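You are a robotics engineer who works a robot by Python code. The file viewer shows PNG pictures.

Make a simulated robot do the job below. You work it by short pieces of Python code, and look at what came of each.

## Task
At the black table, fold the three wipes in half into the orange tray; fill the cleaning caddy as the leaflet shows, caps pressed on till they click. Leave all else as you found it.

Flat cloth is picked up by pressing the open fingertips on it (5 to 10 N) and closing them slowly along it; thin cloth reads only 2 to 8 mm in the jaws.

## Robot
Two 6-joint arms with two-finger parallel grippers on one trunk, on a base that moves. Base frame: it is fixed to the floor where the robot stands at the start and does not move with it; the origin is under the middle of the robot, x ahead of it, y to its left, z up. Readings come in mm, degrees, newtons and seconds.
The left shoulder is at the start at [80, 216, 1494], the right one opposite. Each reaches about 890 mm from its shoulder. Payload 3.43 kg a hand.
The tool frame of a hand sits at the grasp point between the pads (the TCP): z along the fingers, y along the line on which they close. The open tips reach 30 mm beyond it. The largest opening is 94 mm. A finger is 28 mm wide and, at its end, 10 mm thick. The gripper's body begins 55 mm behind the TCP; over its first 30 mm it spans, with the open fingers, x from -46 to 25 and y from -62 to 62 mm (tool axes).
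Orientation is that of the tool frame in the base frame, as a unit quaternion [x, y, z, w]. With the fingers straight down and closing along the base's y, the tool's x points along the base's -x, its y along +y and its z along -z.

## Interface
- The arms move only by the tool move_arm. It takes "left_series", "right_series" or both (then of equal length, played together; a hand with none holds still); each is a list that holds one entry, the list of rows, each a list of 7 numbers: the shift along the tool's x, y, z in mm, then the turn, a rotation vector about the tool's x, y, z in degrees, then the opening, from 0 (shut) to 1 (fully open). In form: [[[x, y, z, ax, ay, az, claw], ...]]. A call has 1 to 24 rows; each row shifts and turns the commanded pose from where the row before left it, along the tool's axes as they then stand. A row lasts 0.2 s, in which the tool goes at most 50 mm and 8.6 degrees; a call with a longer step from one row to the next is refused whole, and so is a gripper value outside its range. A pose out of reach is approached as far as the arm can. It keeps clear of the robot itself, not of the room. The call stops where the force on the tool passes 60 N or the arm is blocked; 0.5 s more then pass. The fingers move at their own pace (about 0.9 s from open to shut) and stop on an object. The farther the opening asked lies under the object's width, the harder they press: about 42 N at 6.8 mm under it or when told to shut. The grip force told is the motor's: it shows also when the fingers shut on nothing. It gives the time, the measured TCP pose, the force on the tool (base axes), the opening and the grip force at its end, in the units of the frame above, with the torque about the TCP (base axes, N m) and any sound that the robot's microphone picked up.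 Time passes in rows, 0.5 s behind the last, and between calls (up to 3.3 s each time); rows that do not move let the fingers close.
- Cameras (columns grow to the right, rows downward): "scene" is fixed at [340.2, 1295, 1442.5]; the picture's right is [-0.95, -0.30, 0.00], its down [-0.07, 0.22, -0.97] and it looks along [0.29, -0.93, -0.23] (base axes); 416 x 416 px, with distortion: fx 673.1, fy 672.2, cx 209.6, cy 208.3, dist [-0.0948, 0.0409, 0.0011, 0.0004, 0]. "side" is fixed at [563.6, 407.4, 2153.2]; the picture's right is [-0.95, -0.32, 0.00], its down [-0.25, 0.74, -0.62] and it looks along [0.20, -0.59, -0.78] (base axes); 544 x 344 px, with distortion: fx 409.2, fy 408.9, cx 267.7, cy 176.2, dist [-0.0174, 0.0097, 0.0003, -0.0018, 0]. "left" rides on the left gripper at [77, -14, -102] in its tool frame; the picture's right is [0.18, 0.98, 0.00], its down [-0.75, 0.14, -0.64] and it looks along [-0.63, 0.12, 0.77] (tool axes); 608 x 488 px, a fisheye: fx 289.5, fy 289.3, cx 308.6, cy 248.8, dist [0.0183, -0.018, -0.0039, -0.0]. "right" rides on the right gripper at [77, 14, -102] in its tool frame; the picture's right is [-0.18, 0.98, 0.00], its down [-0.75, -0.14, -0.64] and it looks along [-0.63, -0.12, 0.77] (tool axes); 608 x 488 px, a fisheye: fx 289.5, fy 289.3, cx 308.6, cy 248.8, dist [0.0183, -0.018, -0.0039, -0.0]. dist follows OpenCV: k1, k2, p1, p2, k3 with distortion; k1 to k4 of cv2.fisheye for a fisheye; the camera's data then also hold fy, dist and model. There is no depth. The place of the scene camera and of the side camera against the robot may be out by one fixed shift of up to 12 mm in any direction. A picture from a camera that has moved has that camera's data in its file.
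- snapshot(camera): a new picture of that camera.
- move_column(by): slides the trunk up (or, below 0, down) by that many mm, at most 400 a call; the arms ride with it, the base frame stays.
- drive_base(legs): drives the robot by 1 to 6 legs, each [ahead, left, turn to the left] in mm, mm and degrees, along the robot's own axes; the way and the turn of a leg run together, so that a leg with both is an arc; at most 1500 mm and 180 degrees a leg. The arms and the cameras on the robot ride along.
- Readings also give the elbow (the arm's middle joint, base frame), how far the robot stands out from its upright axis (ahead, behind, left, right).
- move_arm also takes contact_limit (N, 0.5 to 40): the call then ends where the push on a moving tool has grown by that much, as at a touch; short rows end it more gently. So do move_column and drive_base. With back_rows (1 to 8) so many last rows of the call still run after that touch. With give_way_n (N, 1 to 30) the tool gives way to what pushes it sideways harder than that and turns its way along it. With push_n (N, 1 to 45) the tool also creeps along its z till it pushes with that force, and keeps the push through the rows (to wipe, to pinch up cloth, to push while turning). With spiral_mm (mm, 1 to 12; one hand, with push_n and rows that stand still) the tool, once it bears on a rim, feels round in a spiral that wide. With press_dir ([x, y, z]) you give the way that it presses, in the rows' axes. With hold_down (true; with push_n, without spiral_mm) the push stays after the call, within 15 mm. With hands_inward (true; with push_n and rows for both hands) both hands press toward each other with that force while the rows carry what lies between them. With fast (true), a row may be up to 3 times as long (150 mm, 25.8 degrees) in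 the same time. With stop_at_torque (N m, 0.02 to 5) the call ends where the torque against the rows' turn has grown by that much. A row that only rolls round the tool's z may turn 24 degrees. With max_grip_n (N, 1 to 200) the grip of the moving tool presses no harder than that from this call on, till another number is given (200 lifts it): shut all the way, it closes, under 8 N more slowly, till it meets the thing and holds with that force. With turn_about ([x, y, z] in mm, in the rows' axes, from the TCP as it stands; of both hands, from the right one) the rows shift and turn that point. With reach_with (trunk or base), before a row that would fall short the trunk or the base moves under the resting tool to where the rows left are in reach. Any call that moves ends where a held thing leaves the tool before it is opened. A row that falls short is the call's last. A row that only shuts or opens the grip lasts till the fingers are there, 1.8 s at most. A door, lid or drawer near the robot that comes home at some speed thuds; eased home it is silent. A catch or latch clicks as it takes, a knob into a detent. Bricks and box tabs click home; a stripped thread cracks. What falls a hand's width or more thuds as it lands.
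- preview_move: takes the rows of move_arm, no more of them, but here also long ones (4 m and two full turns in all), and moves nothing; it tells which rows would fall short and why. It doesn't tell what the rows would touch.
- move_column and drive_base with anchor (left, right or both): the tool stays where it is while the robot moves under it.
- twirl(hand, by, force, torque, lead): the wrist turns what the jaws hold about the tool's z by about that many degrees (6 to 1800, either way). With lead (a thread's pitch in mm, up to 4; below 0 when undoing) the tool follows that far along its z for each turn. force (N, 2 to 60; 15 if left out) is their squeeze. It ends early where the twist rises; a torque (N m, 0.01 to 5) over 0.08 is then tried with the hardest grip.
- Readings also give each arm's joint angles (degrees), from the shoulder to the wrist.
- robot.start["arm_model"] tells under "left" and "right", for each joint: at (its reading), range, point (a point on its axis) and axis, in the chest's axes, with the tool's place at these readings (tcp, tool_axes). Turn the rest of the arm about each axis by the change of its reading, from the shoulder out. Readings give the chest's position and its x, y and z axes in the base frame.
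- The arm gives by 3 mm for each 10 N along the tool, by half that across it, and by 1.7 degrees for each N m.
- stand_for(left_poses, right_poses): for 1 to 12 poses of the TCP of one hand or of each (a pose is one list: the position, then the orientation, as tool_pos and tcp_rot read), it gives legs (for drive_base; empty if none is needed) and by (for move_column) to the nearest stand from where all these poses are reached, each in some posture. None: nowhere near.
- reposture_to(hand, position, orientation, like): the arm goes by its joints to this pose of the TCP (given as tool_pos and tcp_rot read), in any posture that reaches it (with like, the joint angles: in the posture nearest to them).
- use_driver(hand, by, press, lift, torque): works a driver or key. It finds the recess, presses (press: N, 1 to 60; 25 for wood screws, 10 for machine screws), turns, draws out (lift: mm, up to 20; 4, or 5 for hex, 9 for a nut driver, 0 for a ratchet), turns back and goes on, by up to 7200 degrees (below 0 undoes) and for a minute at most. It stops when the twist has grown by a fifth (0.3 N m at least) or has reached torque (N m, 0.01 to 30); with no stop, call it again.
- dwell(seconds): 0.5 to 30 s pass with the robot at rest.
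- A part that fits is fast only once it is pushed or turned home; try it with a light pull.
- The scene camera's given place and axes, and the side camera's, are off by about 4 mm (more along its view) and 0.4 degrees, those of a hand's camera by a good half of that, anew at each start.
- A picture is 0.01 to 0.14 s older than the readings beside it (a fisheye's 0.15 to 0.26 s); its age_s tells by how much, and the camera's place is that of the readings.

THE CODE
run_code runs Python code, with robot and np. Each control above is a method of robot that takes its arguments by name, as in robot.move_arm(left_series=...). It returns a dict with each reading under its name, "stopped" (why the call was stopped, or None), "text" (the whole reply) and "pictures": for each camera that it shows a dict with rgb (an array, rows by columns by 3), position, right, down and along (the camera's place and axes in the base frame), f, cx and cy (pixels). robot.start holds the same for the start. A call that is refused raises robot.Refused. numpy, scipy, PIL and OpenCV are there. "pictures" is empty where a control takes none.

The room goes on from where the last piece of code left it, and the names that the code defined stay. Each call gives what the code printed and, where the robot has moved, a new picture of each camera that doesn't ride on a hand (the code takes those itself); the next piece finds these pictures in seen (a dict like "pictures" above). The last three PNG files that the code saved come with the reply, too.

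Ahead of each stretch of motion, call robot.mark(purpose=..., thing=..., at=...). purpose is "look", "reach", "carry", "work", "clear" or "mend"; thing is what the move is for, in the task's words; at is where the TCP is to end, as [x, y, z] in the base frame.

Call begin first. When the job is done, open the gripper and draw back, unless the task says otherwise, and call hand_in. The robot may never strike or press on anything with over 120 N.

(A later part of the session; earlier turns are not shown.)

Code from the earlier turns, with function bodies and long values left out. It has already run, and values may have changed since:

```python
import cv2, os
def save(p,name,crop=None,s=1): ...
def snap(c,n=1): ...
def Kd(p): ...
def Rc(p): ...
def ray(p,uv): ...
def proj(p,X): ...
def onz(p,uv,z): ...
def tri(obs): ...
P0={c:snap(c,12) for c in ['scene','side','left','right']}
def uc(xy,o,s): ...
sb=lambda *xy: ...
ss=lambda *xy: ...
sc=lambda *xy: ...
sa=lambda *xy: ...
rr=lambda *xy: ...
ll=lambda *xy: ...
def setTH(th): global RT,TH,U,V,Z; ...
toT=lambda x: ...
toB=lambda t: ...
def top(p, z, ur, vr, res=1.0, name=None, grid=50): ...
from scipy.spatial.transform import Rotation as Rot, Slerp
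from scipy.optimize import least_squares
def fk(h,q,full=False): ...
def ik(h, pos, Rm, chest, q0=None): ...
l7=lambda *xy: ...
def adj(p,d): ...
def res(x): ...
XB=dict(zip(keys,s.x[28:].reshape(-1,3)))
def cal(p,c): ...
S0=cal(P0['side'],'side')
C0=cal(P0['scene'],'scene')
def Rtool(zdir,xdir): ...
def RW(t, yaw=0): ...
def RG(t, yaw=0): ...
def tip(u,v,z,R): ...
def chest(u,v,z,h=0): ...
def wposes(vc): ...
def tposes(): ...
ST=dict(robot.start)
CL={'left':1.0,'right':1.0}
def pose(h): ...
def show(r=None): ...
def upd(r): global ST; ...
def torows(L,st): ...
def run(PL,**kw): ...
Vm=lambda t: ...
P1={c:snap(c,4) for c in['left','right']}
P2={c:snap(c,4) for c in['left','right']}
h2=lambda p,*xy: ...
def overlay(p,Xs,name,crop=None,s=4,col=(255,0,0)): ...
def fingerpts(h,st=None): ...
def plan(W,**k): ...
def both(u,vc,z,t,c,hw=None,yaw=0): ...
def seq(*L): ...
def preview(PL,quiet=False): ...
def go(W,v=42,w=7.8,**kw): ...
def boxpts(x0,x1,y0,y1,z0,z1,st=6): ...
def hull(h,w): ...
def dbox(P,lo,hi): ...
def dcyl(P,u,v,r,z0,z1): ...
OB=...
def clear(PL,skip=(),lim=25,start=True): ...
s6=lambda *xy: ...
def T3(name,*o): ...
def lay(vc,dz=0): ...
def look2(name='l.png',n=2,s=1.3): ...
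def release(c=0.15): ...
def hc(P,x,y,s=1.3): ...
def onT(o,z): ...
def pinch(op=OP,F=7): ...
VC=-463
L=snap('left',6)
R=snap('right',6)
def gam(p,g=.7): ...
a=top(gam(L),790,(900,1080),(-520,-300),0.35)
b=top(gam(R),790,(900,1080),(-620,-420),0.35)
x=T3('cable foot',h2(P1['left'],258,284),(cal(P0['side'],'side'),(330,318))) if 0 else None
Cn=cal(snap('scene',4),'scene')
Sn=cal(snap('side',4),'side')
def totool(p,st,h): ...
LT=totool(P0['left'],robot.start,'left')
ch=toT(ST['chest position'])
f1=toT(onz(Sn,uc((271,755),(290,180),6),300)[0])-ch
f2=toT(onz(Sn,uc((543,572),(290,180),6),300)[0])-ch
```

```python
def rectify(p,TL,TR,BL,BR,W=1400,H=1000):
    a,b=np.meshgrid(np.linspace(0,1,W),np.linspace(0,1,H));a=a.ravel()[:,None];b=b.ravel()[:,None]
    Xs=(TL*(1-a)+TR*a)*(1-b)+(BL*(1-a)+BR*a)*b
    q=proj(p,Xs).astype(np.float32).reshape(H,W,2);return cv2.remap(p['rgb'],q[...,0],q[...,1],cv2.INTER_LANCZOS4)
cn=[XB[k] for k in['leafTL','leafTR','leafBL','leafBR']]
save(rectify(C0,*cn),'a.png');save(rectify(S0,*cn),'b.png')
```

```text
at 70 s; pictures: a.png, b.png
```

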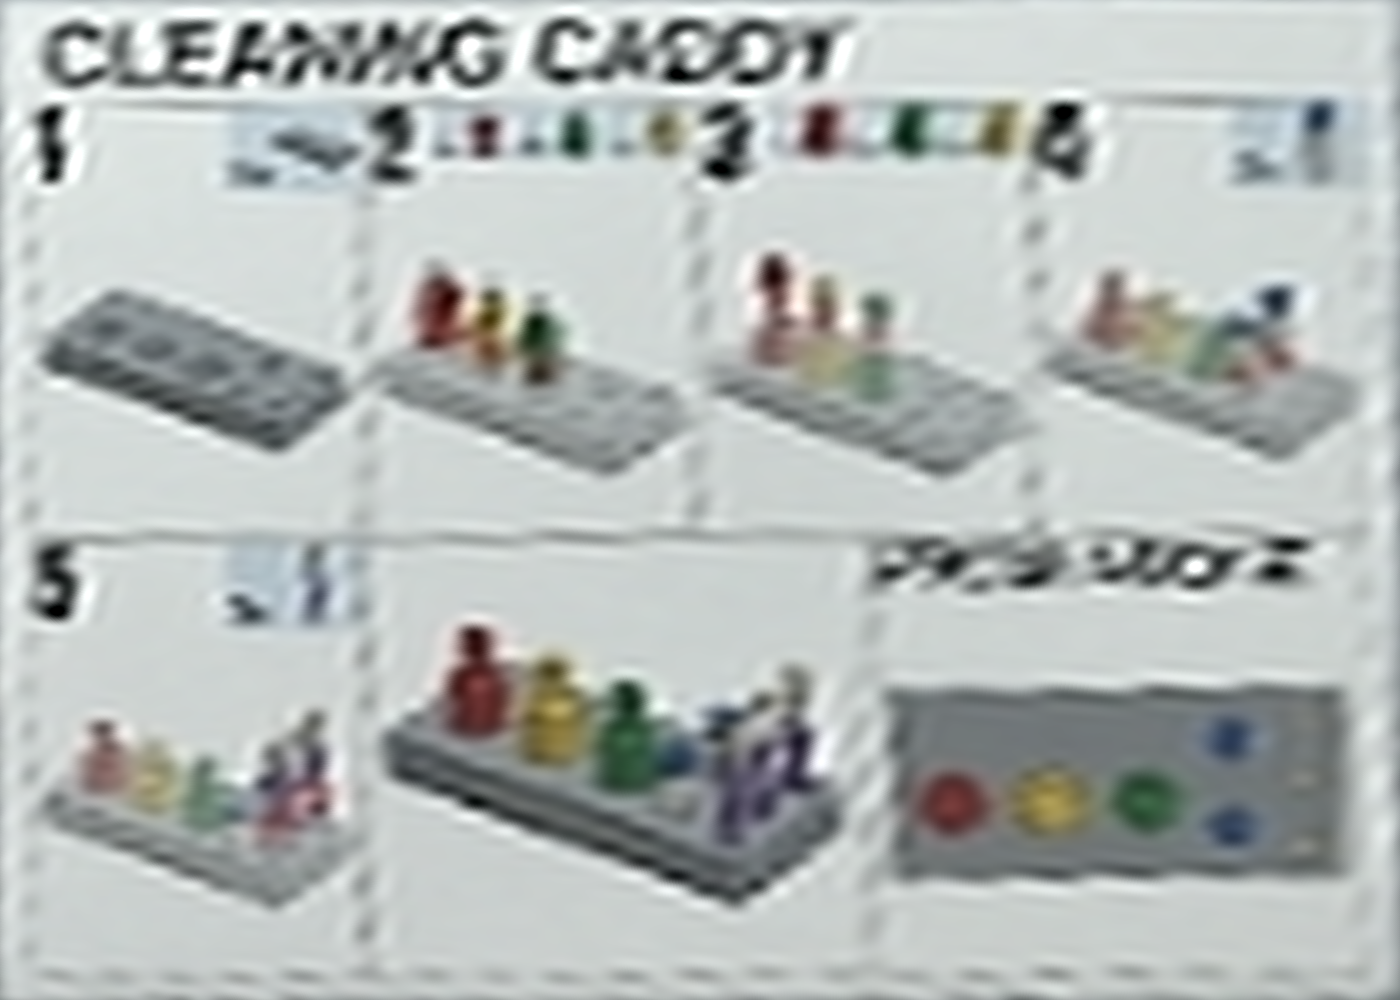

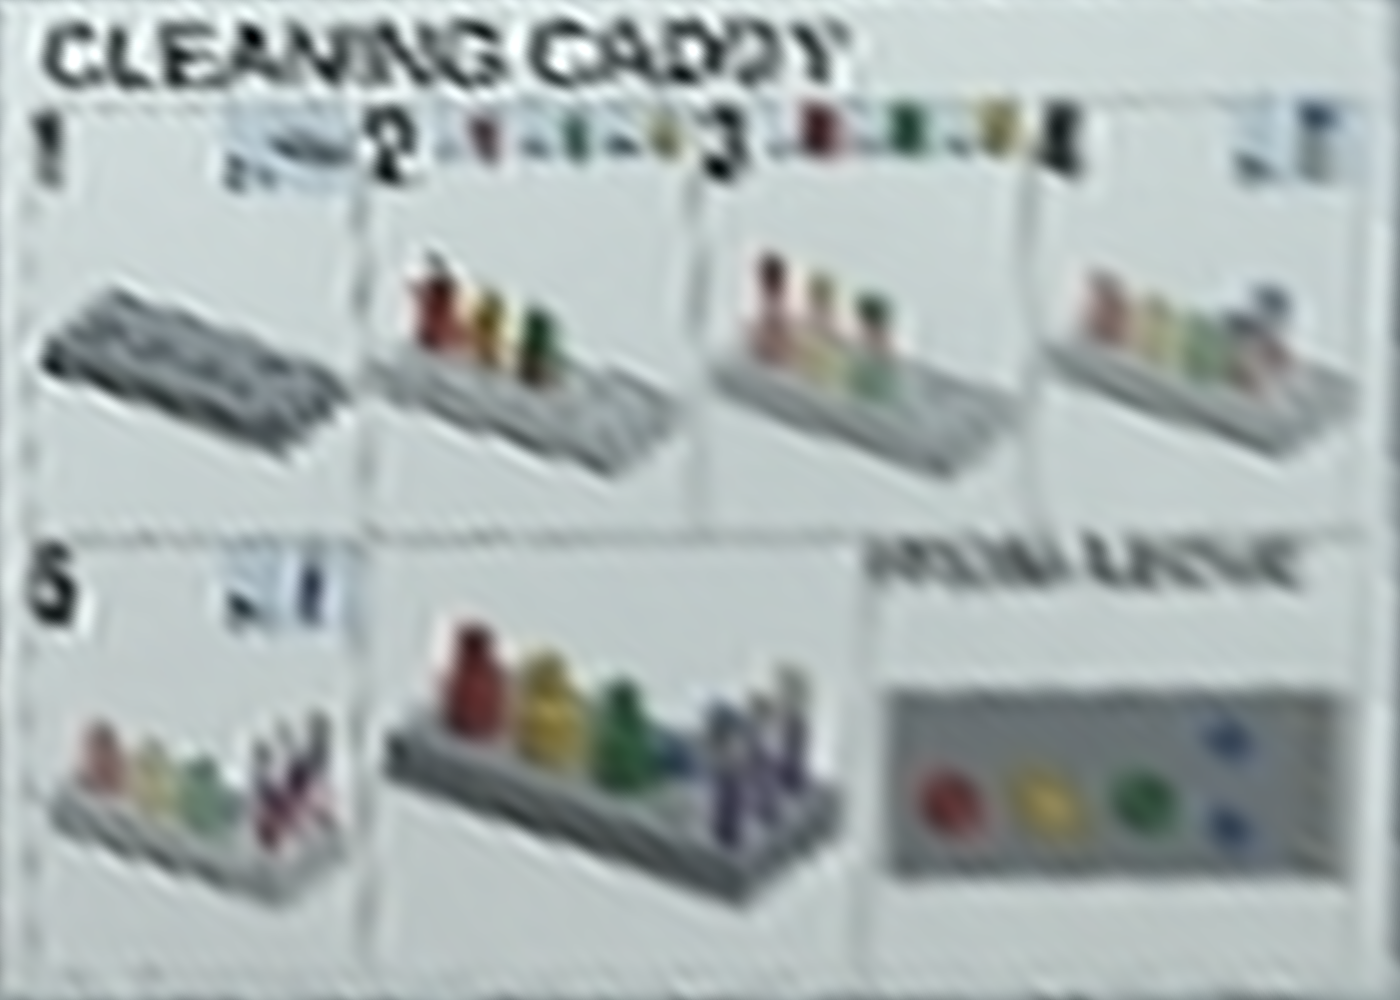

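```python
from scipy.spatial import ConvexHull
from scipy.ndimage import map_coordinates
a7=lambda *xy:(P1['left'],uc(xy,(400,70),7));b5=lambda *xy:(P2['left'],uc(xy,(450,100),5));c5=lambda *xy:(P1['right'],uc(xy,(410,0),5))
T3('red tip',a7(590,665),b5(650,845),(S0,sc(290,683)[1]),(C0,sb(247,257)[1]));T3('grn tip',a7(468,1005),b5(438,1131),(S0,sc(368,596)[1]),(C0,sb(306,229)[1]));T3('yel tip',a7(892,826),(S0,sc(200,582)[1]),(C0,sb(176,229)[1]))
T3('red tip',a7(590,665),b5(650,845));T3('grn tip',a7(468,1005),b5(438,1131))
T3('capR',a7(800,424),b5(733,450));T3('tube2',a7(670,998),b5(572,1037));T3('capG',a7(552,1050),c5(556,178))
T3('capY',c5(375,765),h2(P2['right'],1116,443));T3('tube1',c5(333,874),h2(P2['right'],1113,541))
T3('hR',c5(295,1049),h2(P2['right'],1045,579))
T3('tabBL',a7(917,313),b5(784,306));T3('matBL',a7(868,352),b5(752,355))
```

```text
red tip [949.3 294.7 875.2] [2.  0.7 2.1 0.8]
grn tip [956.6 237.3 876.6] [2.2 0.9 1.8 1.6]
yel tip [1024.2  288.8  874.1] [2.  1.9 0.4]
red tip [950.7 293.3 875.1] [0.6 0.6]
grn tip [958.7 234.6 875.6] [0.4 0.4]
capR [1027.2  337.6  806.5] [1.3 1.3]
tube2 [1013.9  238.7  858.3] [0.9 0.9]
capG [1039.8  197.2  808.2] [0.1 0.1]
capY [990.3  38.8 803.6] [0.1 0.1]
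tube1 [949.9  35.4 854.4] [0.4 0.4]
hR [974.7 -45.5 806.2] [0.1 0.1]
tabBL [1071.8  370.7  776. ] [1.6 1.6]
matBL [1058.1  356.7  781.6] [0.8 0.8]
at 70 s; pictures: none, as the robot has not moved
```

```python
PAR=dict(zm=781.,zc=808.,bR=18.,bH=62.,bR2=9.,bH2=72.,cR=10.,cH=27.,sR=12.,sH0=62.,sH=76.,hR=20.,tR=13.,kR=7.5,pR=6.5,pL=90.)
for k,(u,v) in dict(botR=(950,294),botG=(958,235),botY=(1024,289),capR=(1026,338),capG=(1040,197),capY=(990,39),stk1=(950,36),stk2=(1013,239),
   hR=(974.7,-43),hY=(974.7,-105),hG=(974.7,-167),hT1=(958,-218),hT2=(1014,-218),hB1=(947,-268),hB2=(987,-268),hB3=(1027,-268)).items():
    PAR[k+'.u']=float(u);PAR[k+'.v']=float(v)
    PAR[k+'.dz']=0.;PAR[k+'.a']=0.;PAR[k+'.b']=0.
for k,(u,v,y) in dict(brA=(971,182,-105),brB=(1006,194,-95),brC=(1031,49,90)).items():
    PAR[k+'.u']=float(u);PAR[k+'.v']=float(v);PAR[k+'.yaw']=float(y);PAR[k+'.dz']=0.;PAR[k+'.el']=0.
for h in['left','right']:
    for i in range(6):PAR[f'{h}.{i}']=0.
def shape(k,P):
    # -> base (T frame), axis (T frame), rings [(r,z)], colour
    t=k[:3]
    if k[:2]=='br':
        y=np.radians(P[k+'.yaw']);e=np.radians(P[k+'.el'])
        return np.array([P[k+'.u'],P[k+'.v'],P['zm']+P['pR']+P[k+'.dz']]),np.array([np.cos(y)*np.cos(e),np.sin(y)*np.cos(e),np.sin(e)]),[(P['pR'],0),(P['pR'],P['pL'])],'P'
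    ax=np.array([np.radians(P[k+'.a']),np.radians(P[k+'.b']),1.]);ax/=np.linalg.norm(ax)
    b=np.array([P[k+'.u'],P[k+'.v'],P['zm']+P[k+'.dz']])
    if t=='bot':return b,ax,[(P['bR'],0),(P['bR'],P['bH']),(P['bR2'],P['bH2'])],k[3]
    if t=='cap':return b,ax,[(P['cR'],0),(P['cR'],P['cH'])],k[3]
    if t=='stk':return b,ax,[(P['sR'],P['sH0']),(P['sR'],P['sH'])],'B'
    if t=='pen':return b,ax,[(P['pR'],0),(P['pR'],P['pL'])],'P'
    b[2]=P['zc'];return b,ax,[(P['tR'] if k[1]=='T' else P['kR'] if k[1]=='B' else P['hR'],0)],'H'
def ringpts(sh,ri,an):
    b,ax,rg,_=sh;e1=np.cross(ax,[0.3,0.1,0.2] if abs(ax[2])>.7 else [0,0,1.]);e1=e1/np.linalg.norm(e1);e2=np.cross(ax,e1);rg=np.array(rg,float)
    return toB(b+rg[ri,1][:,None]*ax+rg[ri,0][:,None]*(np.cos(an)[:,None]*e1+np.sin(an)[:,None]*e2))
def cam(im,P=None):
    P=P or PAR;h=im['cam'];R=Rc(im);q=dict(im)
    if h in('left','right'):
        d=np.array([P[f'{h}.{i}'] for i in range(6)]);n=im.get('id')
        R2=Rot.from_rotvec(np.radians(d[3:])).as_matrix().T@R
        q['position']=im['position']+R.T@d[:3]+toB([P.get(f'{n}.o{i}',0.) for i in range(3)])
        q['right'],q['down'],q['along']=R2
    else: q=cal(im,h)
    return q
def outline(c,sh,step=1.5):
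    n=len(sh[2]);ri=np.repeat(np.arange(n),96);an=np.tile(np.linspace(0,2*np.pi,96,endpoint=False),n)
    Xs=ringpts(sh,ri,an);d=Xs-c['position'];z=d.mean(0);z/=np.linalg.norm(z);e1=np.cross(z,[.1,.2,1]);e1/=np.linalg.norm(e1);e2=np.cross(z,e1)
    hv=ConvexHull(np.c_[d@e1,d@e2]/(d@z)[:,None]).vertices;px=proj(c,Xs[hv]);px=np.vstack([px,px[:1]]);hv=np.r_[hv,hv[0]]
    s=np.r_[0,np.cumsum(np.linalg.norm(np.diff(px,axis=0),axis=1))];ts=np.arange(0,s[-1],step);i=np.searchsorted(s,ts,'right')-1;f=(ts-s[i])/(s[i+1]-s[i])
    return (ri[hv[i]],an[hv[i]],ri[hv[i+1]],an[hv[i+1]],f)
def opts(sh,o): return ringpts(sh,o[0],o[1])*(1-o[4])[:,None]+ringpts(sh,o[2],o[3])*o[4][:,None]
def iscol(c,k):
    r,g,b=c[...,0]+1,c[...,1]+1,c[...,2]+1
    return {'R':(r>1.7*g)&(r>1.7*b)&(g<1.5*b+8),'Y':(r>1.9*b)&(g>1.6*b)&(r<1.6*g)&(r>.95*g),'G':(g>1.35*r)&(g>1.2*b),'B':(b>1.9*r)&(b>1.35*g)&(b>70),'P':(b>1.45*g)&(r>1.15*g),'H':(np.maximum(np.maximum(r,g),b)<105)&(np.abs(b-r)<22)&(np.abs(g-r)<14)}[k]
def edges(im,k,rng=3.):
    c=cam(im);sh=shape(k,PAR);o=outline(c,sh);px=proj(c,opts(sh,o))
    tg=np.roll(px,-1,0)-np.roll(px,1,0);nr=np.c_[tg[:,1],-tg[:,0]];nr/=np.linalg.norm(nr,axis=1)[:,None]
    if ((px-px.mean(0))*nr).sum()<0:nr=-nr
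    ts=np.arange(-rng-2,rng+2.01,.25);Q=px[:,None]+ts[None,:,None]*nr[:,None]
    I=im['rgb'].astype(float);S=np.stack([map_coordinates(I[...,j],[Q[...,1],Q[...,0]],order=1,cval=0) for j in range(3)],-1)
    ok=np.zeros(len(px),bool);off=np.zeros(len(px));H,W=I.shape[:2]
    for i in range(len(px)):
        if not(5<px[i,0]<W-5 and 5<px[i,1]<H-5):continue
        m=iscol(S[i],sh[3]);n=len(ts)
        g=np.linalg.norm(S[i,6:]-S[i,:-6],axis=1);cand=[j for j in range(8,n-8) if m[j-8] and m[j-7] and not m[j+8] and not m[j+7]]
        if not cand:continue
        j=max(cand,key=lambda j:g[j-3]);a=S[i,j-8];b=S[i,j+8];dd=b-a
        if np.linalg.norm(dd)<35:continue
        if sh[3]=='H' and b.mean()<a.mean()+30:continue
        if im['cam'] in('left','right') and sh[3]!='H' and (b[2]>1.3*b[0] and b[2]<130 and b[1]>b[0]):continue # finger in front
        if b.max()<12: continue
        f=(S[i,j-8:j+9]-a)@dd/(dd@dd);x=np.where((f[:-1]<.5)&(f[1:]>=.5))[0]
        if len(x)!=1:continue
        x=x[0];off[i]=ts[j-8+x]+.25*(.5-f[x])/(f[x+1]-f[x]);ok[i]=True
    if k in im.get('mask',{}): ok&=im['mask'][k](toT(opts(sh,o)),px)
    return tuple(a[ok] for a in o),(px+off[:,None]*nr)[ok],nr[ok]
def fit(obs,free,prior={},rngs=(5,3,2),verbose=True):
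    # obs: [(im,[keys])]
    x0={k:PAR.setdefault(k,0.) for k in free}
    for rg in rngs:
        E=[(im,k)+edges(im,k,rg) for im,ks in obs for k in ks];E=[e for e in E if len(e[3])>=5]
        def f(x,split=False):
            P=dict(PAR);P.update(zip(free,x));cs={};r=[]
            for im,k,o,q,nr in E:
                if id(im) not in cs:cs[id(im)]=cam(im,P)
                r.append(((proj(cs[id(im)],opts(shape(k,P),o))-q)*nr).sum(1)/.5)
            if split:return r
            r.append([(P[k]-prior[k][0])/prior[k][1] if k in prior else (P[k]-x0[k])/20 for k in free]);return np.concatenate(r)
        n=sum(len(e[3]) for e in E)
        def loss(z):
            o=np.empty((3,len(z)));o[0]=np.log1p(z);o[1]=1/(1+z);o[2]=-1/(1+z)**2;o[:,n:]=[z[n:],np.ones(len(z)-n),np.zeros(len(z)-n)];return o
        s=least_squares(f,[PAR[k] for k in free],loss=loss if rg==rngs[-1] else 'soft_l1',max_nfev=15,x_scale='jac');PAR.update(zip(free,map(float,s.x)))
    if verbose:
        print(' '.join(f"{e[0].get('id','')}:{e[1]}(n{len(r)},{.5*np.sqrt(np.median(r**2)):.2f})" for e,r in zip(E,f(s.x,True))))
        print({k:round(PAR[k],2) for k in free})
    return E
def draw(im,ks,name=None,s=5,pad=15,extra=None):
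    c=cam(im);A=[proj(c,opts(shape(k,PAR),outline(c,shape(k,PAR),1.))) for k in ks];al=np.vstack(A);H,W=im['rgb'].shape[:2]
    x0,y0=np.maximum(al.min(0)-pad,0).astype(int);x1,y1=np.minimum(al.max(0)+pad,[W,H]).astype(int);s=min(s,1400/(x1-x0),1100/(y1-y0));s=max(1,int(s))
    I=cv2.resize(im['rgb'][y0:y1,x0:x1],None,fx=s,fy=s,interpolation=cv2.INTER_CUBIC)
    for q in al: cv2.circle(I,tuple(np.round((q-[x0,y0]+.5)*s-.5).astype(int).tolist()),1,(0,255,255),-1)
    if extra is not None:
        for q in proj(c,extra): cv2.circle(I,tuple(np.round((q-[x0,y0]+.5)*s-.5).astype(int).tolist()),2,(255,0,255),-1)
    if name:save(I,name)
    print('crop',x0,y0,'s',s);return I
def tag(p,c,n): p['cam']=c;p['id']=n;return p
I1l,I2l,I1r,I2r=tag(P1['left'],'left','1l'),tag(P2['left'],'left','2l'),tag(P1['right'],'right','1r'),tag(P2['right'],'right','2r')
uv=lambda *ks:[k+s for k in ks for s in('.u','.v')]
obs=[(I1l,['botR','botG','botY','capR','capG','stk2']),(I2l,['botR','botG','botY','capR','stk2']),(I1r,['capG','capY','stk1','hR','hY','brA','brB','brC']),(I2r,['capY','stk1','hR','brA'])]
off=lambda *ns:[f'{n}.o{i}' for n in ns for i in range(3)]
free=uv('botR','botG','botY','capR','capG','capY','stk1','stk2','hR','hY','brA','brB','brC')+['brA.yaw','brB.yaw','brC.yaw','zm','zc','bR','bH','bR2','bH2','cR','cH','sR','sH0','sH','hR','pR','pL']+off('1l','1r')
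fit(obs,free,{k:(0,1.5) for k in off('1l','1r')})
draw(I1l,obs[0][1],'a.png',7);draw(I2l,obs[1][1],'b.png',6);draw(I1r,obs[2][1],'c.png');
```

```text
1l:botR(n81,0.22) 1l:botG(n81,0.21) 1l:botY(n69,0.40) 1l:capR(n44,0.16) 1l:capG(n41,0.32) 1l:stk2(n44,0.10) 2l:botR(n138,0.27) 2l:botG(n139,0.39) 2l:botY(n61,0.48) 2l:capR(n61,0.16) 2l:stk2(n55,0.09) 1r:capG(n45,0.23) 1r:capY(n44,0.11) 1r:stk1(n45,0.14) 1r:hR(n51,0.06) 1r:hY(n46,0.07) 1r:brA(n107,0.09) 1r:brB(n103,0.09) 1r:brC(n98,0.11) 2r:capY(n65,0.11) 2r:stk1(n68,0.08) 2r:hR(n59,0.08) 2r:brA(n151,0.13)
{'botR.u': 947.09, 'botR.v': 294.75, 'botG.u': 955.59, 'botG.v': 236.41, 'botY.u': 1020.65, 'botY.v': 289.5, 'capR.u': 1022.7, 'capR.v': 338.61, 'capG.u': 1036.49, 'capG.v': 199.17, 'capY.u': 983.39, 'capY.v': 43.21, 'stk1.u': 944.17, 'stk1.v': 40.25, 'stk2.u': 1010.21, 'stk2.v': 240.78, 'hR.u': 969.03, 'hR.v': -39.68, 'hY.u': 968.56, 'hY.v': -101.3, 'brA.u': 963.27, 'brA.v': 184.91, 'brB.u': 996.8, 'brB.v': 197.14, 'brC.u': 1020.08, 'brC.v': 54.95, 'brA.yaw': -106.76, 'brB.yaw': -94.59, 'brC.yaw': 89.48, 'zm': 784.92, 'zc': 811.41, 'bR': 18.06, 'bH': 62.6, 'bR2': 18.65, 'bH2': 62.19, 'cR': 10.18, 'cH': 25.07, 'sR': 11.72, 'sH0': 61.84, 'sH': 75.4, 'hR': 19.74, 'pR': 6.44, 'pL': 86.96, '1l.o0': -2.25, '1l.o1': 1.84, '1l.o2': 0.62, '1r.o0': -2.91, '1r.o1': 2.43, '1r.o2': -0.31}
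crop 409 101 s 7
crop 459 152 s 6
crop 428 11 s 4
at 70 s; pictures: a.png, b.png, c.png
```

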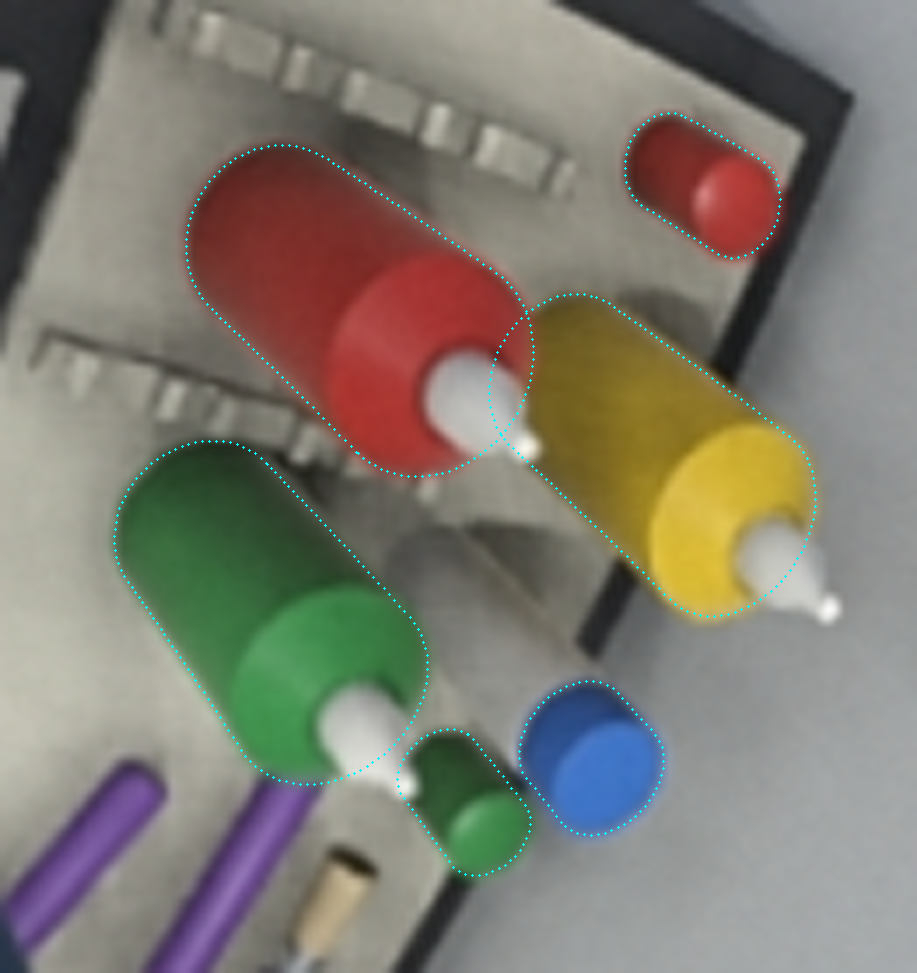

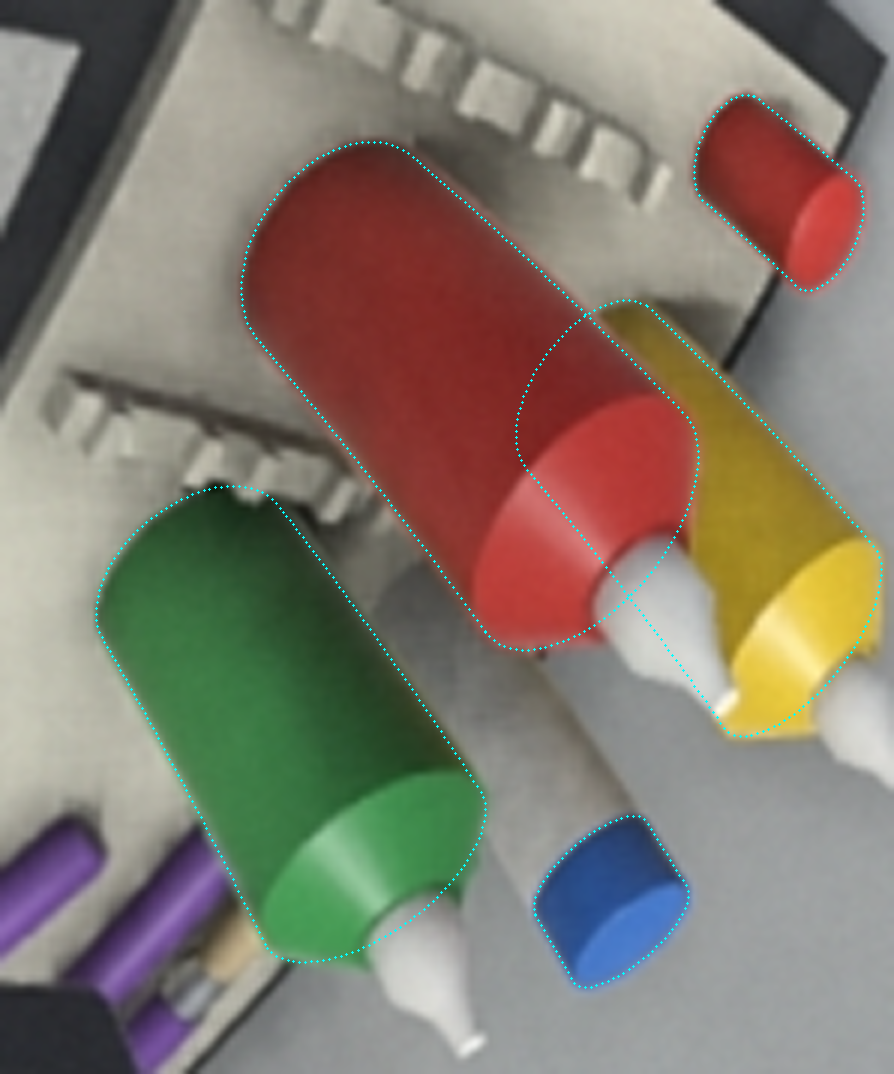

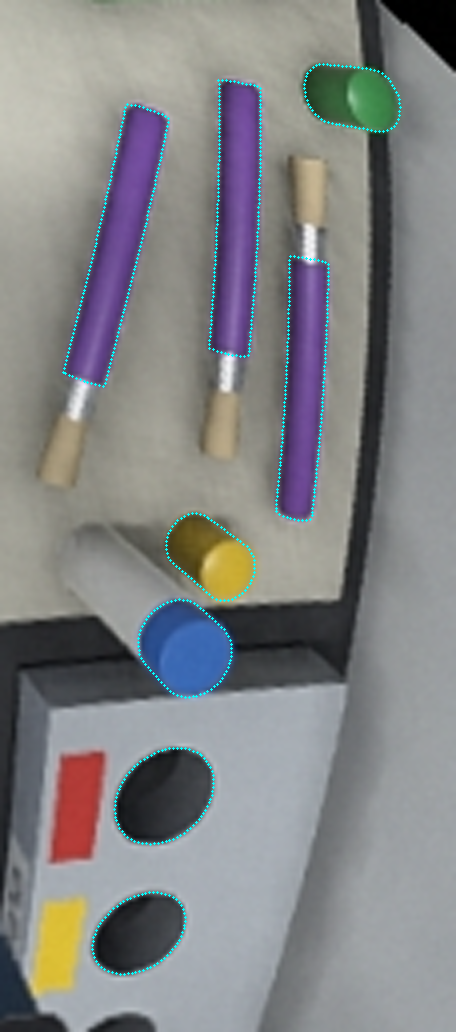

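```python
PAR.update(bR2=9.,bH2=73.5,bH=63.,bR=18.2)
def hull(h,w):
    L=[]
    for s in(1,-1):
        L+=[boxpts(-14,14,s*w/2,s*(w/2+10),5,30,3),boxpts(-14,14,s*w/2,s*(w/2+15),-62,5,4)]
    L+=[boxpts(-25,25,-49,49,-75,-55),boxpts(-46,27,-49,49,-112,-72)]
    cy=-14 if h=='left' else 14
    L+=[boxpts(62,100,cy-20,cy+20,-128,-80)]
    a=np.linspace(0,2*np.pi,24,endpoint=False)
    L+=[np.c_[38*np.cos(a),38*np.sin(a),np.full(24,z)] for z in np.arange(-205,-105,10)]
    L+=[np.c_[42*np.cos(e)*np.cos(a),42*np.cos(e)*np.sin(a),np.full(24,-205-42*np.sin(e))] for e in np.linspace(0,1.5,5)]
    return np.vstack(L)
def dseg(P,a,b,r):
    d=b-a;t=np.clip((P-a)@d/(d@d),0,1);return np.linalg.norm(P-a-t[:,None]*d,axis=1)-r
def obst(k):
    def f(P):
        b,ax,_,_=shape(k,PAR);u,v,z=b
        if k[:3]=='bot': return np.minimum(np.minimum(dcyl(P,u,v,18.3,z,z+64),dcyl(P,u,v,14,z,z+69)),dcyl(P,u,v,10.3,z,z+100))
        if k[:3]=='cap': return dcyl(P,u,v,10.3,z,z+26)
        if k[:3]=='stk': return dcyl(P,u,v,12,z,z+76)
        return dseg(P,b,b+ax*125,6.5)
    return f
for k in['botR','botG','botY','capR','capG','capY','stk1','stk2','brA','brB','brC']:OB[k]=obst(k)
OB['rests']=lambda P:np.minimum(dbox(P,(912,319,780),(1008,330,794)),dbox(P,(912,252,780),(1008,262,794)))
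OB['mat']=lambda P:dbox(P,(906,14,770),(1059,357,783))
OB['caddy']=lambda P:dbox(P,(924,-294,770),(1046,0,810))
OB['tray']=lambda P:np.minimum(dbox(P,(903,-317,770),(1068,-313,817)),1e3)
def G(u,v,z,t,yaw,d=10,back=0,up=0):
    # contact point (u,v,z) lies d mm behind the finger tips
    R=RG(t,yaw);return toB([u,v,z+up])-(30-d+back)*R[:,2],R
up=lambda pr,dz:(pr[0]+[0,0,dz],)+tuple(pr[1:])
CB=0.5
pre=G(PAR['botR.u'],PAR['botR.v'],833,35,0,back=62)
park=(toB([845,-445,900]),RG(50,35))
b1=both(922,VC,845,28,.15);b2=both(885,VC,895,30,.15)
W={'left':[b1['left'],(b2['left'][0]+toB([0,25,0]),b2['left'][1],.15),(toB([850,-130,965]),Rot.from_matrix([RW(30),RG(35)]).mean().as_matrix(),.3),(toB([870,150,978]),RG(35,-8),CB),up(pre,80)+(CB,)],
   'right':[b1['right'],b2['right']+(),(toB([850,-510,955]),Rot.from_matrix([RW(30),RG(45,20)]).mean().as_matrix(),.15),(toB([845,-465,978]),RG(48,22),.15),up(park,80)+(.15,)]}
CL['left']=CL['right']=.15;PL=plan(W);clear(PL);ok=preview(PL);CL['left']=CL['right']=0
clear({'left':[up(pre,80)+(CB,),pre+(CB,),G(PAR['botR.u'],PAR['botR.v'],833,35,0)+(CB,)],'right':[park+(.15,)]*3},start=False)
ch=(np.array(ST['chest position'])-[0,0,80],np.array(ST['chest axes']).T)
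for nm,pr in dict(red=G(947,295,833,35,0),yel=G(1021,290,833,35,0),capR=G(1023,339,800,35,15),capG=G(1036,199,800,35,20),hG=G(975,-165,833,35,0),hGup=G(975,-165,900,35,0),hT2=G(1014,-218,840,35,0),hB3=G(1028,-266,850,65,0),hB1=G(947,-266,850,75,0)).items():
    print(nm,ik('left',*pr,ch,[0,20,0,80,0,-60,0]))
```

```text
clearance {('left', 'table'): (21.0, 0.0), ('left', 'trayfront'): (3.8, 0.0), ('right', 'table'): (20.7, 0.0), ('right', 'trayfront'): (3.5, 0.0)}
23 rows; every row is in reach
clearance {('left', 'botR'): (5.2, 1.7), ('left', 'botG'): (4.0, 2.0), ('left', 'rests'): (22.8, 2.0)}
red (array([ 39.3,  21.7,   0. ,  89.4,  21.6, -83.2, -36.8]), np.float64(9.382176498478346e-08))
yel (array([ 33.8,  31. ,   0. ,  74.3,  19.4, -76. , -33.9]), np.float64(2.595307676135325e-13))
capR (array([ 34.8,  33.1,   0. ,  64.8,  12.5, -65.1, -22. ]), np.float64(5.204247793469454e-13))
capG (array([ 19.2,  23.2,   0. ,  81.1,  -0.3, -69.3,   0.5]), np.float64(1.8189501268391547e-08))
hG (array([-21.7,  13.8,   0. , 101.1, -12.2, -82. ,  19.5]), np.float64(1.1262091208245672e-08))
hGup (array([-21.7,  18. ,   0. , 108. , -12.1, -92.9,  17.2]), np.float64(3.917177775283268e-10))
hT2 (array([-25.9,  22.8,   0. ,  89.1, -14.5, -79.9,  24. ]), np.float64(1.7047522780816425e-13))
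hB3 (array([-34.7,  15.9,   0. ,  84.8, -42.7, -49. ,  47.3]), np.float64(2.372265158948311e-13))
hB1 (array([-42.8,   3.7,   0. ,  94.3, -61.4, -47.9,  64.3]), np.float64(2.562532405209905e-09))
at 70 s; pictures: scene, side
```

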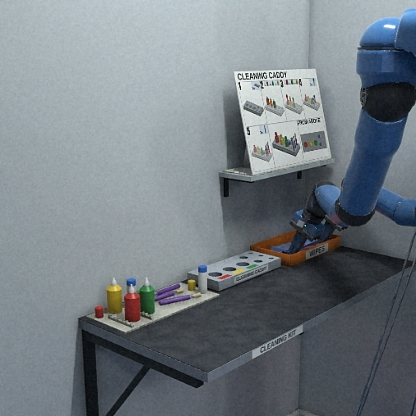

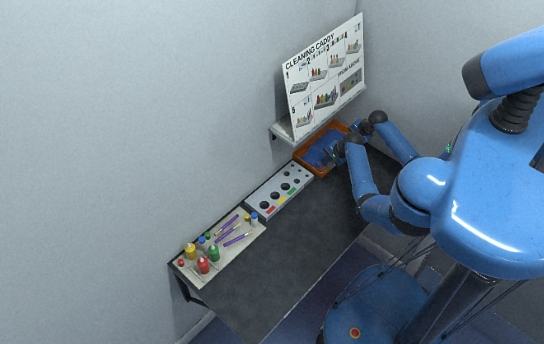

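```python
robot.mark(purpose='clear',thing='blue wipe',at=toB([900,VC,880]).tolist())
release()
robot.mark(purpose='reach',thing='red bottle',at=G(PAR['botR.u'],PAR['botR.v'],833,35,0)[0].tolist())
go(W)
upd(robot.move_column(by=-80))
IM={}
def shot(c,n,k=4):
    IM[n]=tag(snap(c,k),c,n);IM[n]['tool']=pose(c) if c in('left','right') else None;return IM[n]
shot('left','3l');shot('right','3r')
save(IM['3l'],'l.png',s=2);save(IM['3r'],'r.png',s=2)
S=cal(snap('side',6),'side');top(S,792,(850,1120),(-680,-250),0.4,'a.png');
```

```text
t 70.9 stopped: None
  left tcpT [ 927.2 -379.7  834. ] tipT [ 941.3 -379.7  807.5] zdir [0.47, 0.001, -0.882] F [0.5 0.6 1.5] w 13.7 g 0.0 q [-44.5, 29.9, 0.0, 61.4, -20.3, -71.6, -42.5]
  right tcpT [ 926.8 -546.2  834.2] tipT [ 941.  -546.1  807.8] zdir [0.473, 0.002, -0.881] F [-0.1 -0.4 -0.3] w 14.1 g 0.1 q [15.9, 5.9, 0.0, 96.4, 7.6, -75.2, 74.0]
  > left joints allow a turn about the tool's z of: [130.0, -210.0]
  > right joints allow a turn about the tool's z of: [90.0, -240.0]
  chestT [ 371.1 -225.9 1340.2]
t 76.0 stopped: None
  left tcpT [901.7 295.2 981.5] tipT [919. 295. 957.] zdir [0.575, -0.007, -0.818] F [-0.3  0.2  0.6] w 45.8 g 0.0 q [42.2, 20.8, 0.0, 100.8, 23.2, -94.1, -35.5]
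  right tcpT [ 845.9 -444.5  979.9] tipT [ 864.8 -431.4  960.6] zdir [0.628, 0.436, -0.644] F [-0.4 -1.2  0.6] w 14.1 g 0.1 q [19.7, -7.1, 0.0, 129.0, 38.4, -87.7, -43.6]
  > left joints allow a turn about the tool's z of: [130.0, -200.0]
  > right joints allow a turn about the tool's z of: [210.0, -120.0]
  chestT [ 370.9 -225.6 1340.2]
  err left [1.7 0.5 1.3] 0.47
  err right [ 0.9  0.5 -0.1] 0.22
t 77.5 stopped: None
  left tcpT [901.4 294.5 902.2] tipT [918.7 294.3 877.7] zdir [0.577, -0.006, -0.817] F [-0.6  0.9  1.8] w 45.8 g 0.1 q [42.1, 20.7, 0.0, 101.1, 23.1, -94.1, -35.4]
  right tcpT [ 845.7 -443.7  900.4] tipT [ 864.5 -430.6  881.1] zdir [0.629, 0.436, -0.644] F [-0.3 -0.1  0.9] w 14.1 g 0.1 q [19.5, -7.1, 0.0, 129.1, 38.2, -87.7, -43.3]
  chestT [ 370.7 -225.7 1259.9]
at 77 s; pictures: scene, side, l.png, r.png, a.png
```

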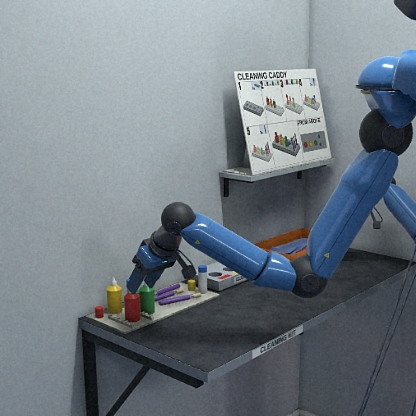

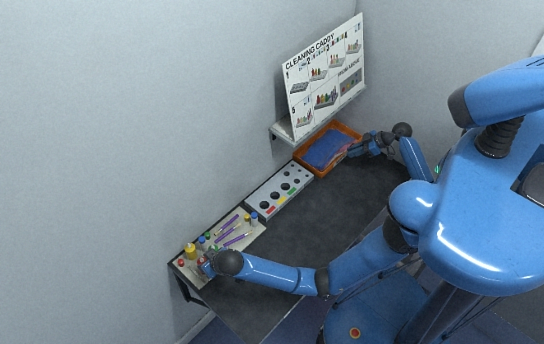

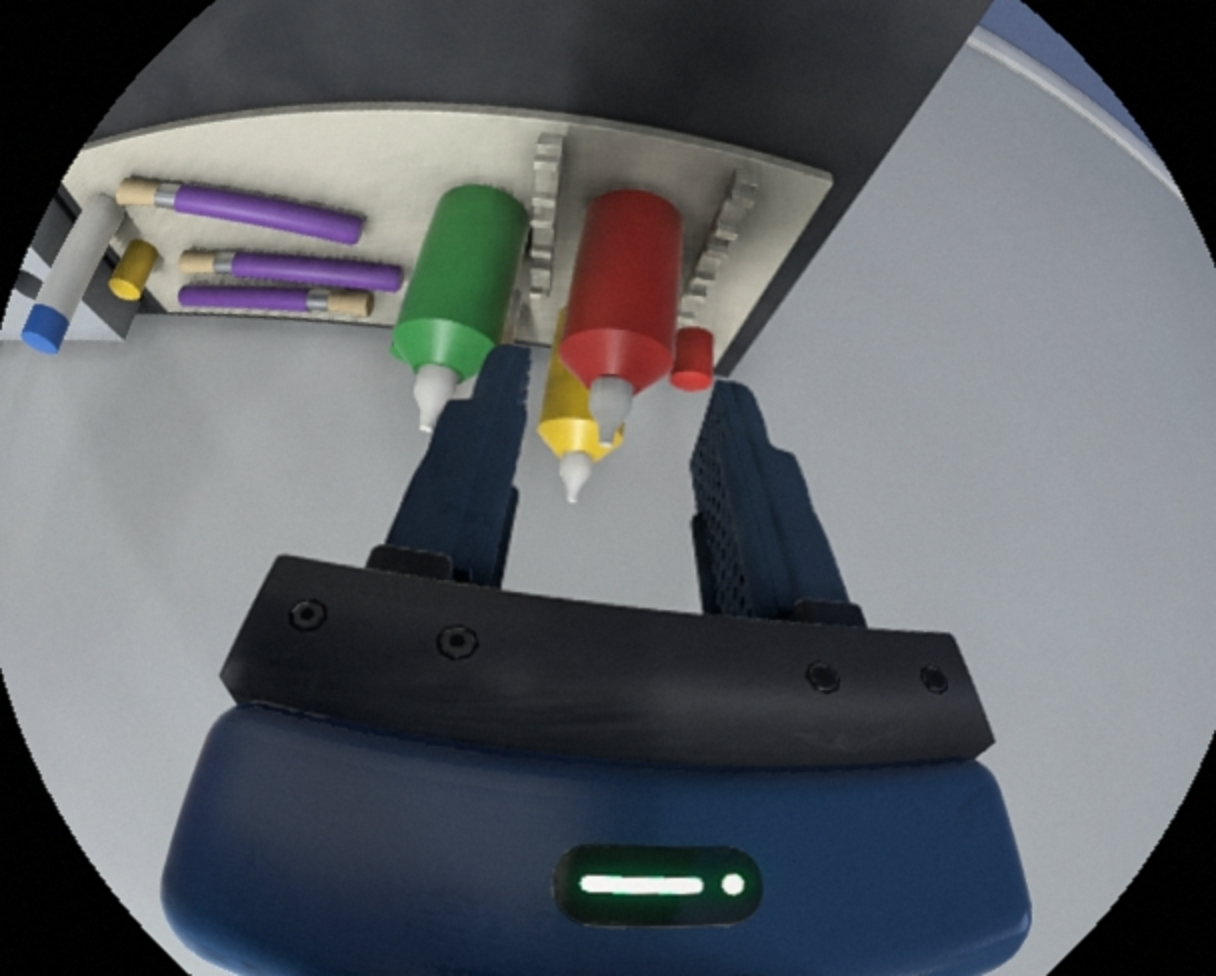

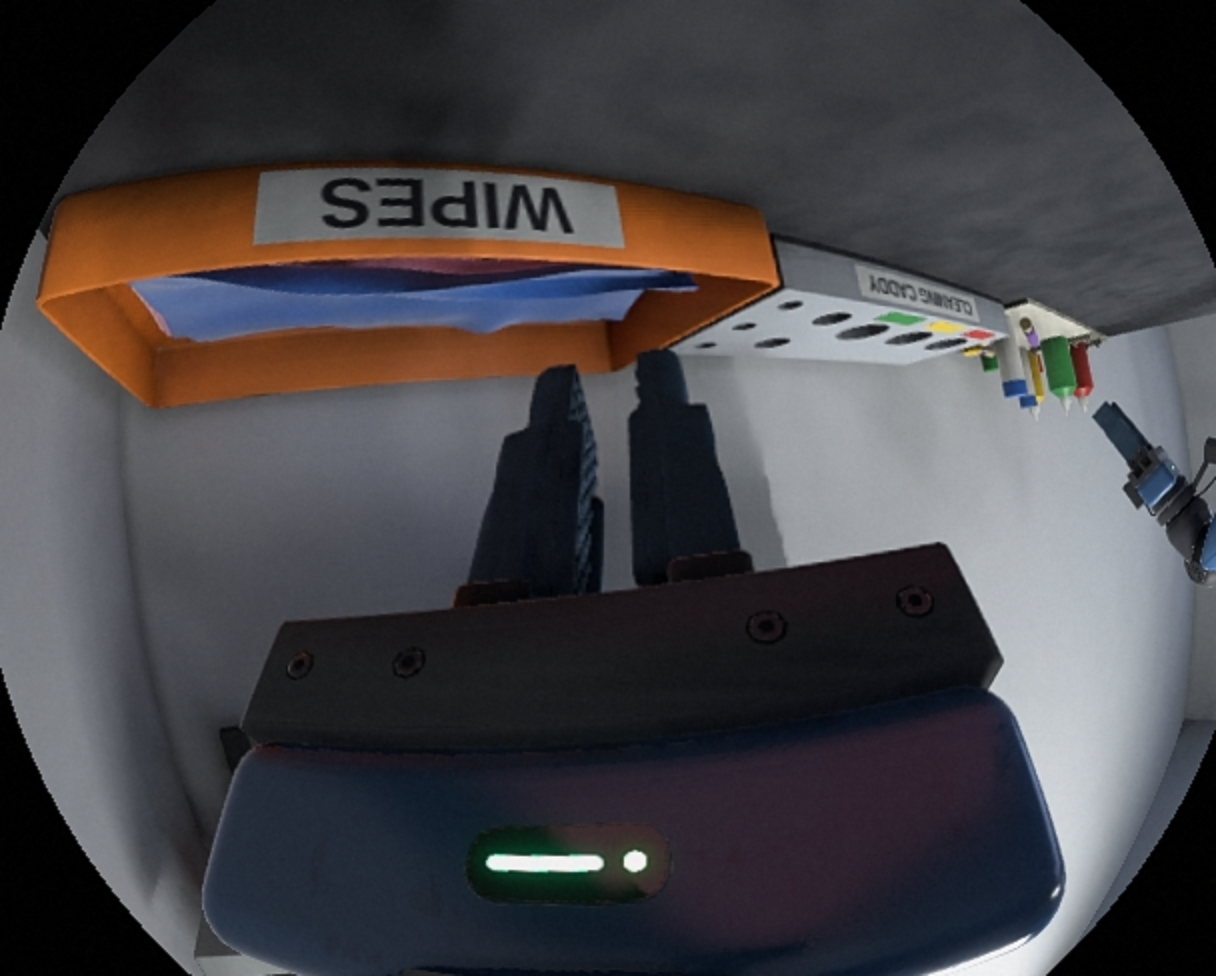

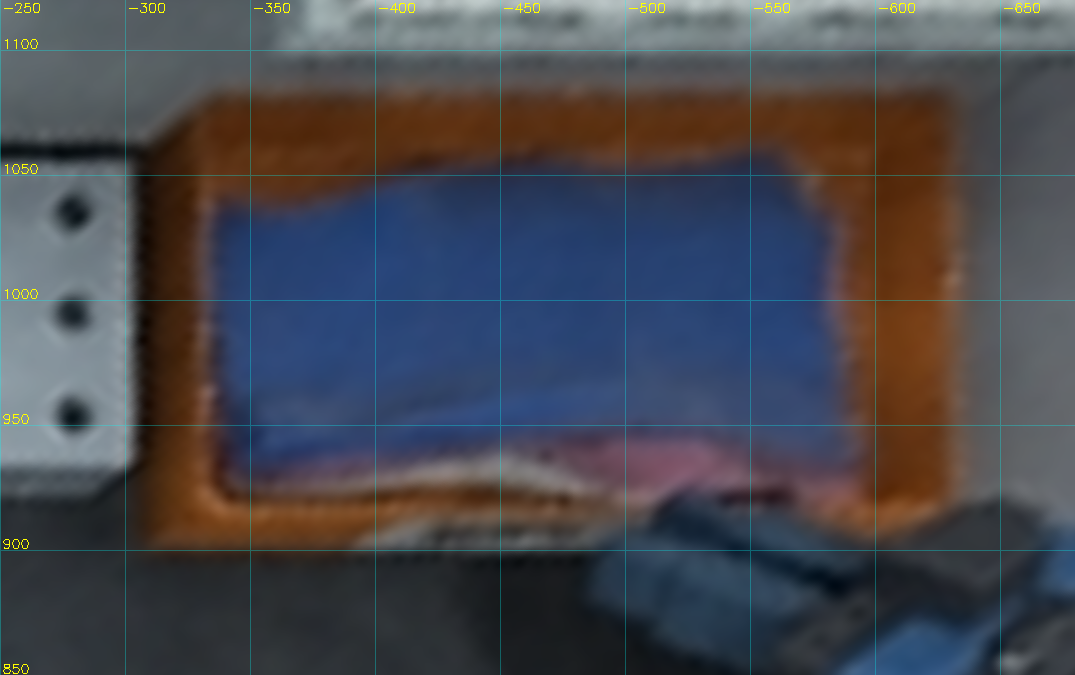

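```python
R8=snap('right',10)
save(np.ascontiguousarray(gam(R8,.75)['rgb'][110:215,10:400][::-1,::-1]),'r.png',s=3.7)
save(gam(snap('side',12)),'a.png',(285,112,370,185),14)
save(gam(snap('scene',12)),'b.png',(240,220,345,275),12)
```

```text
at 77 s; pictures: r.png, a.png, b.png
```

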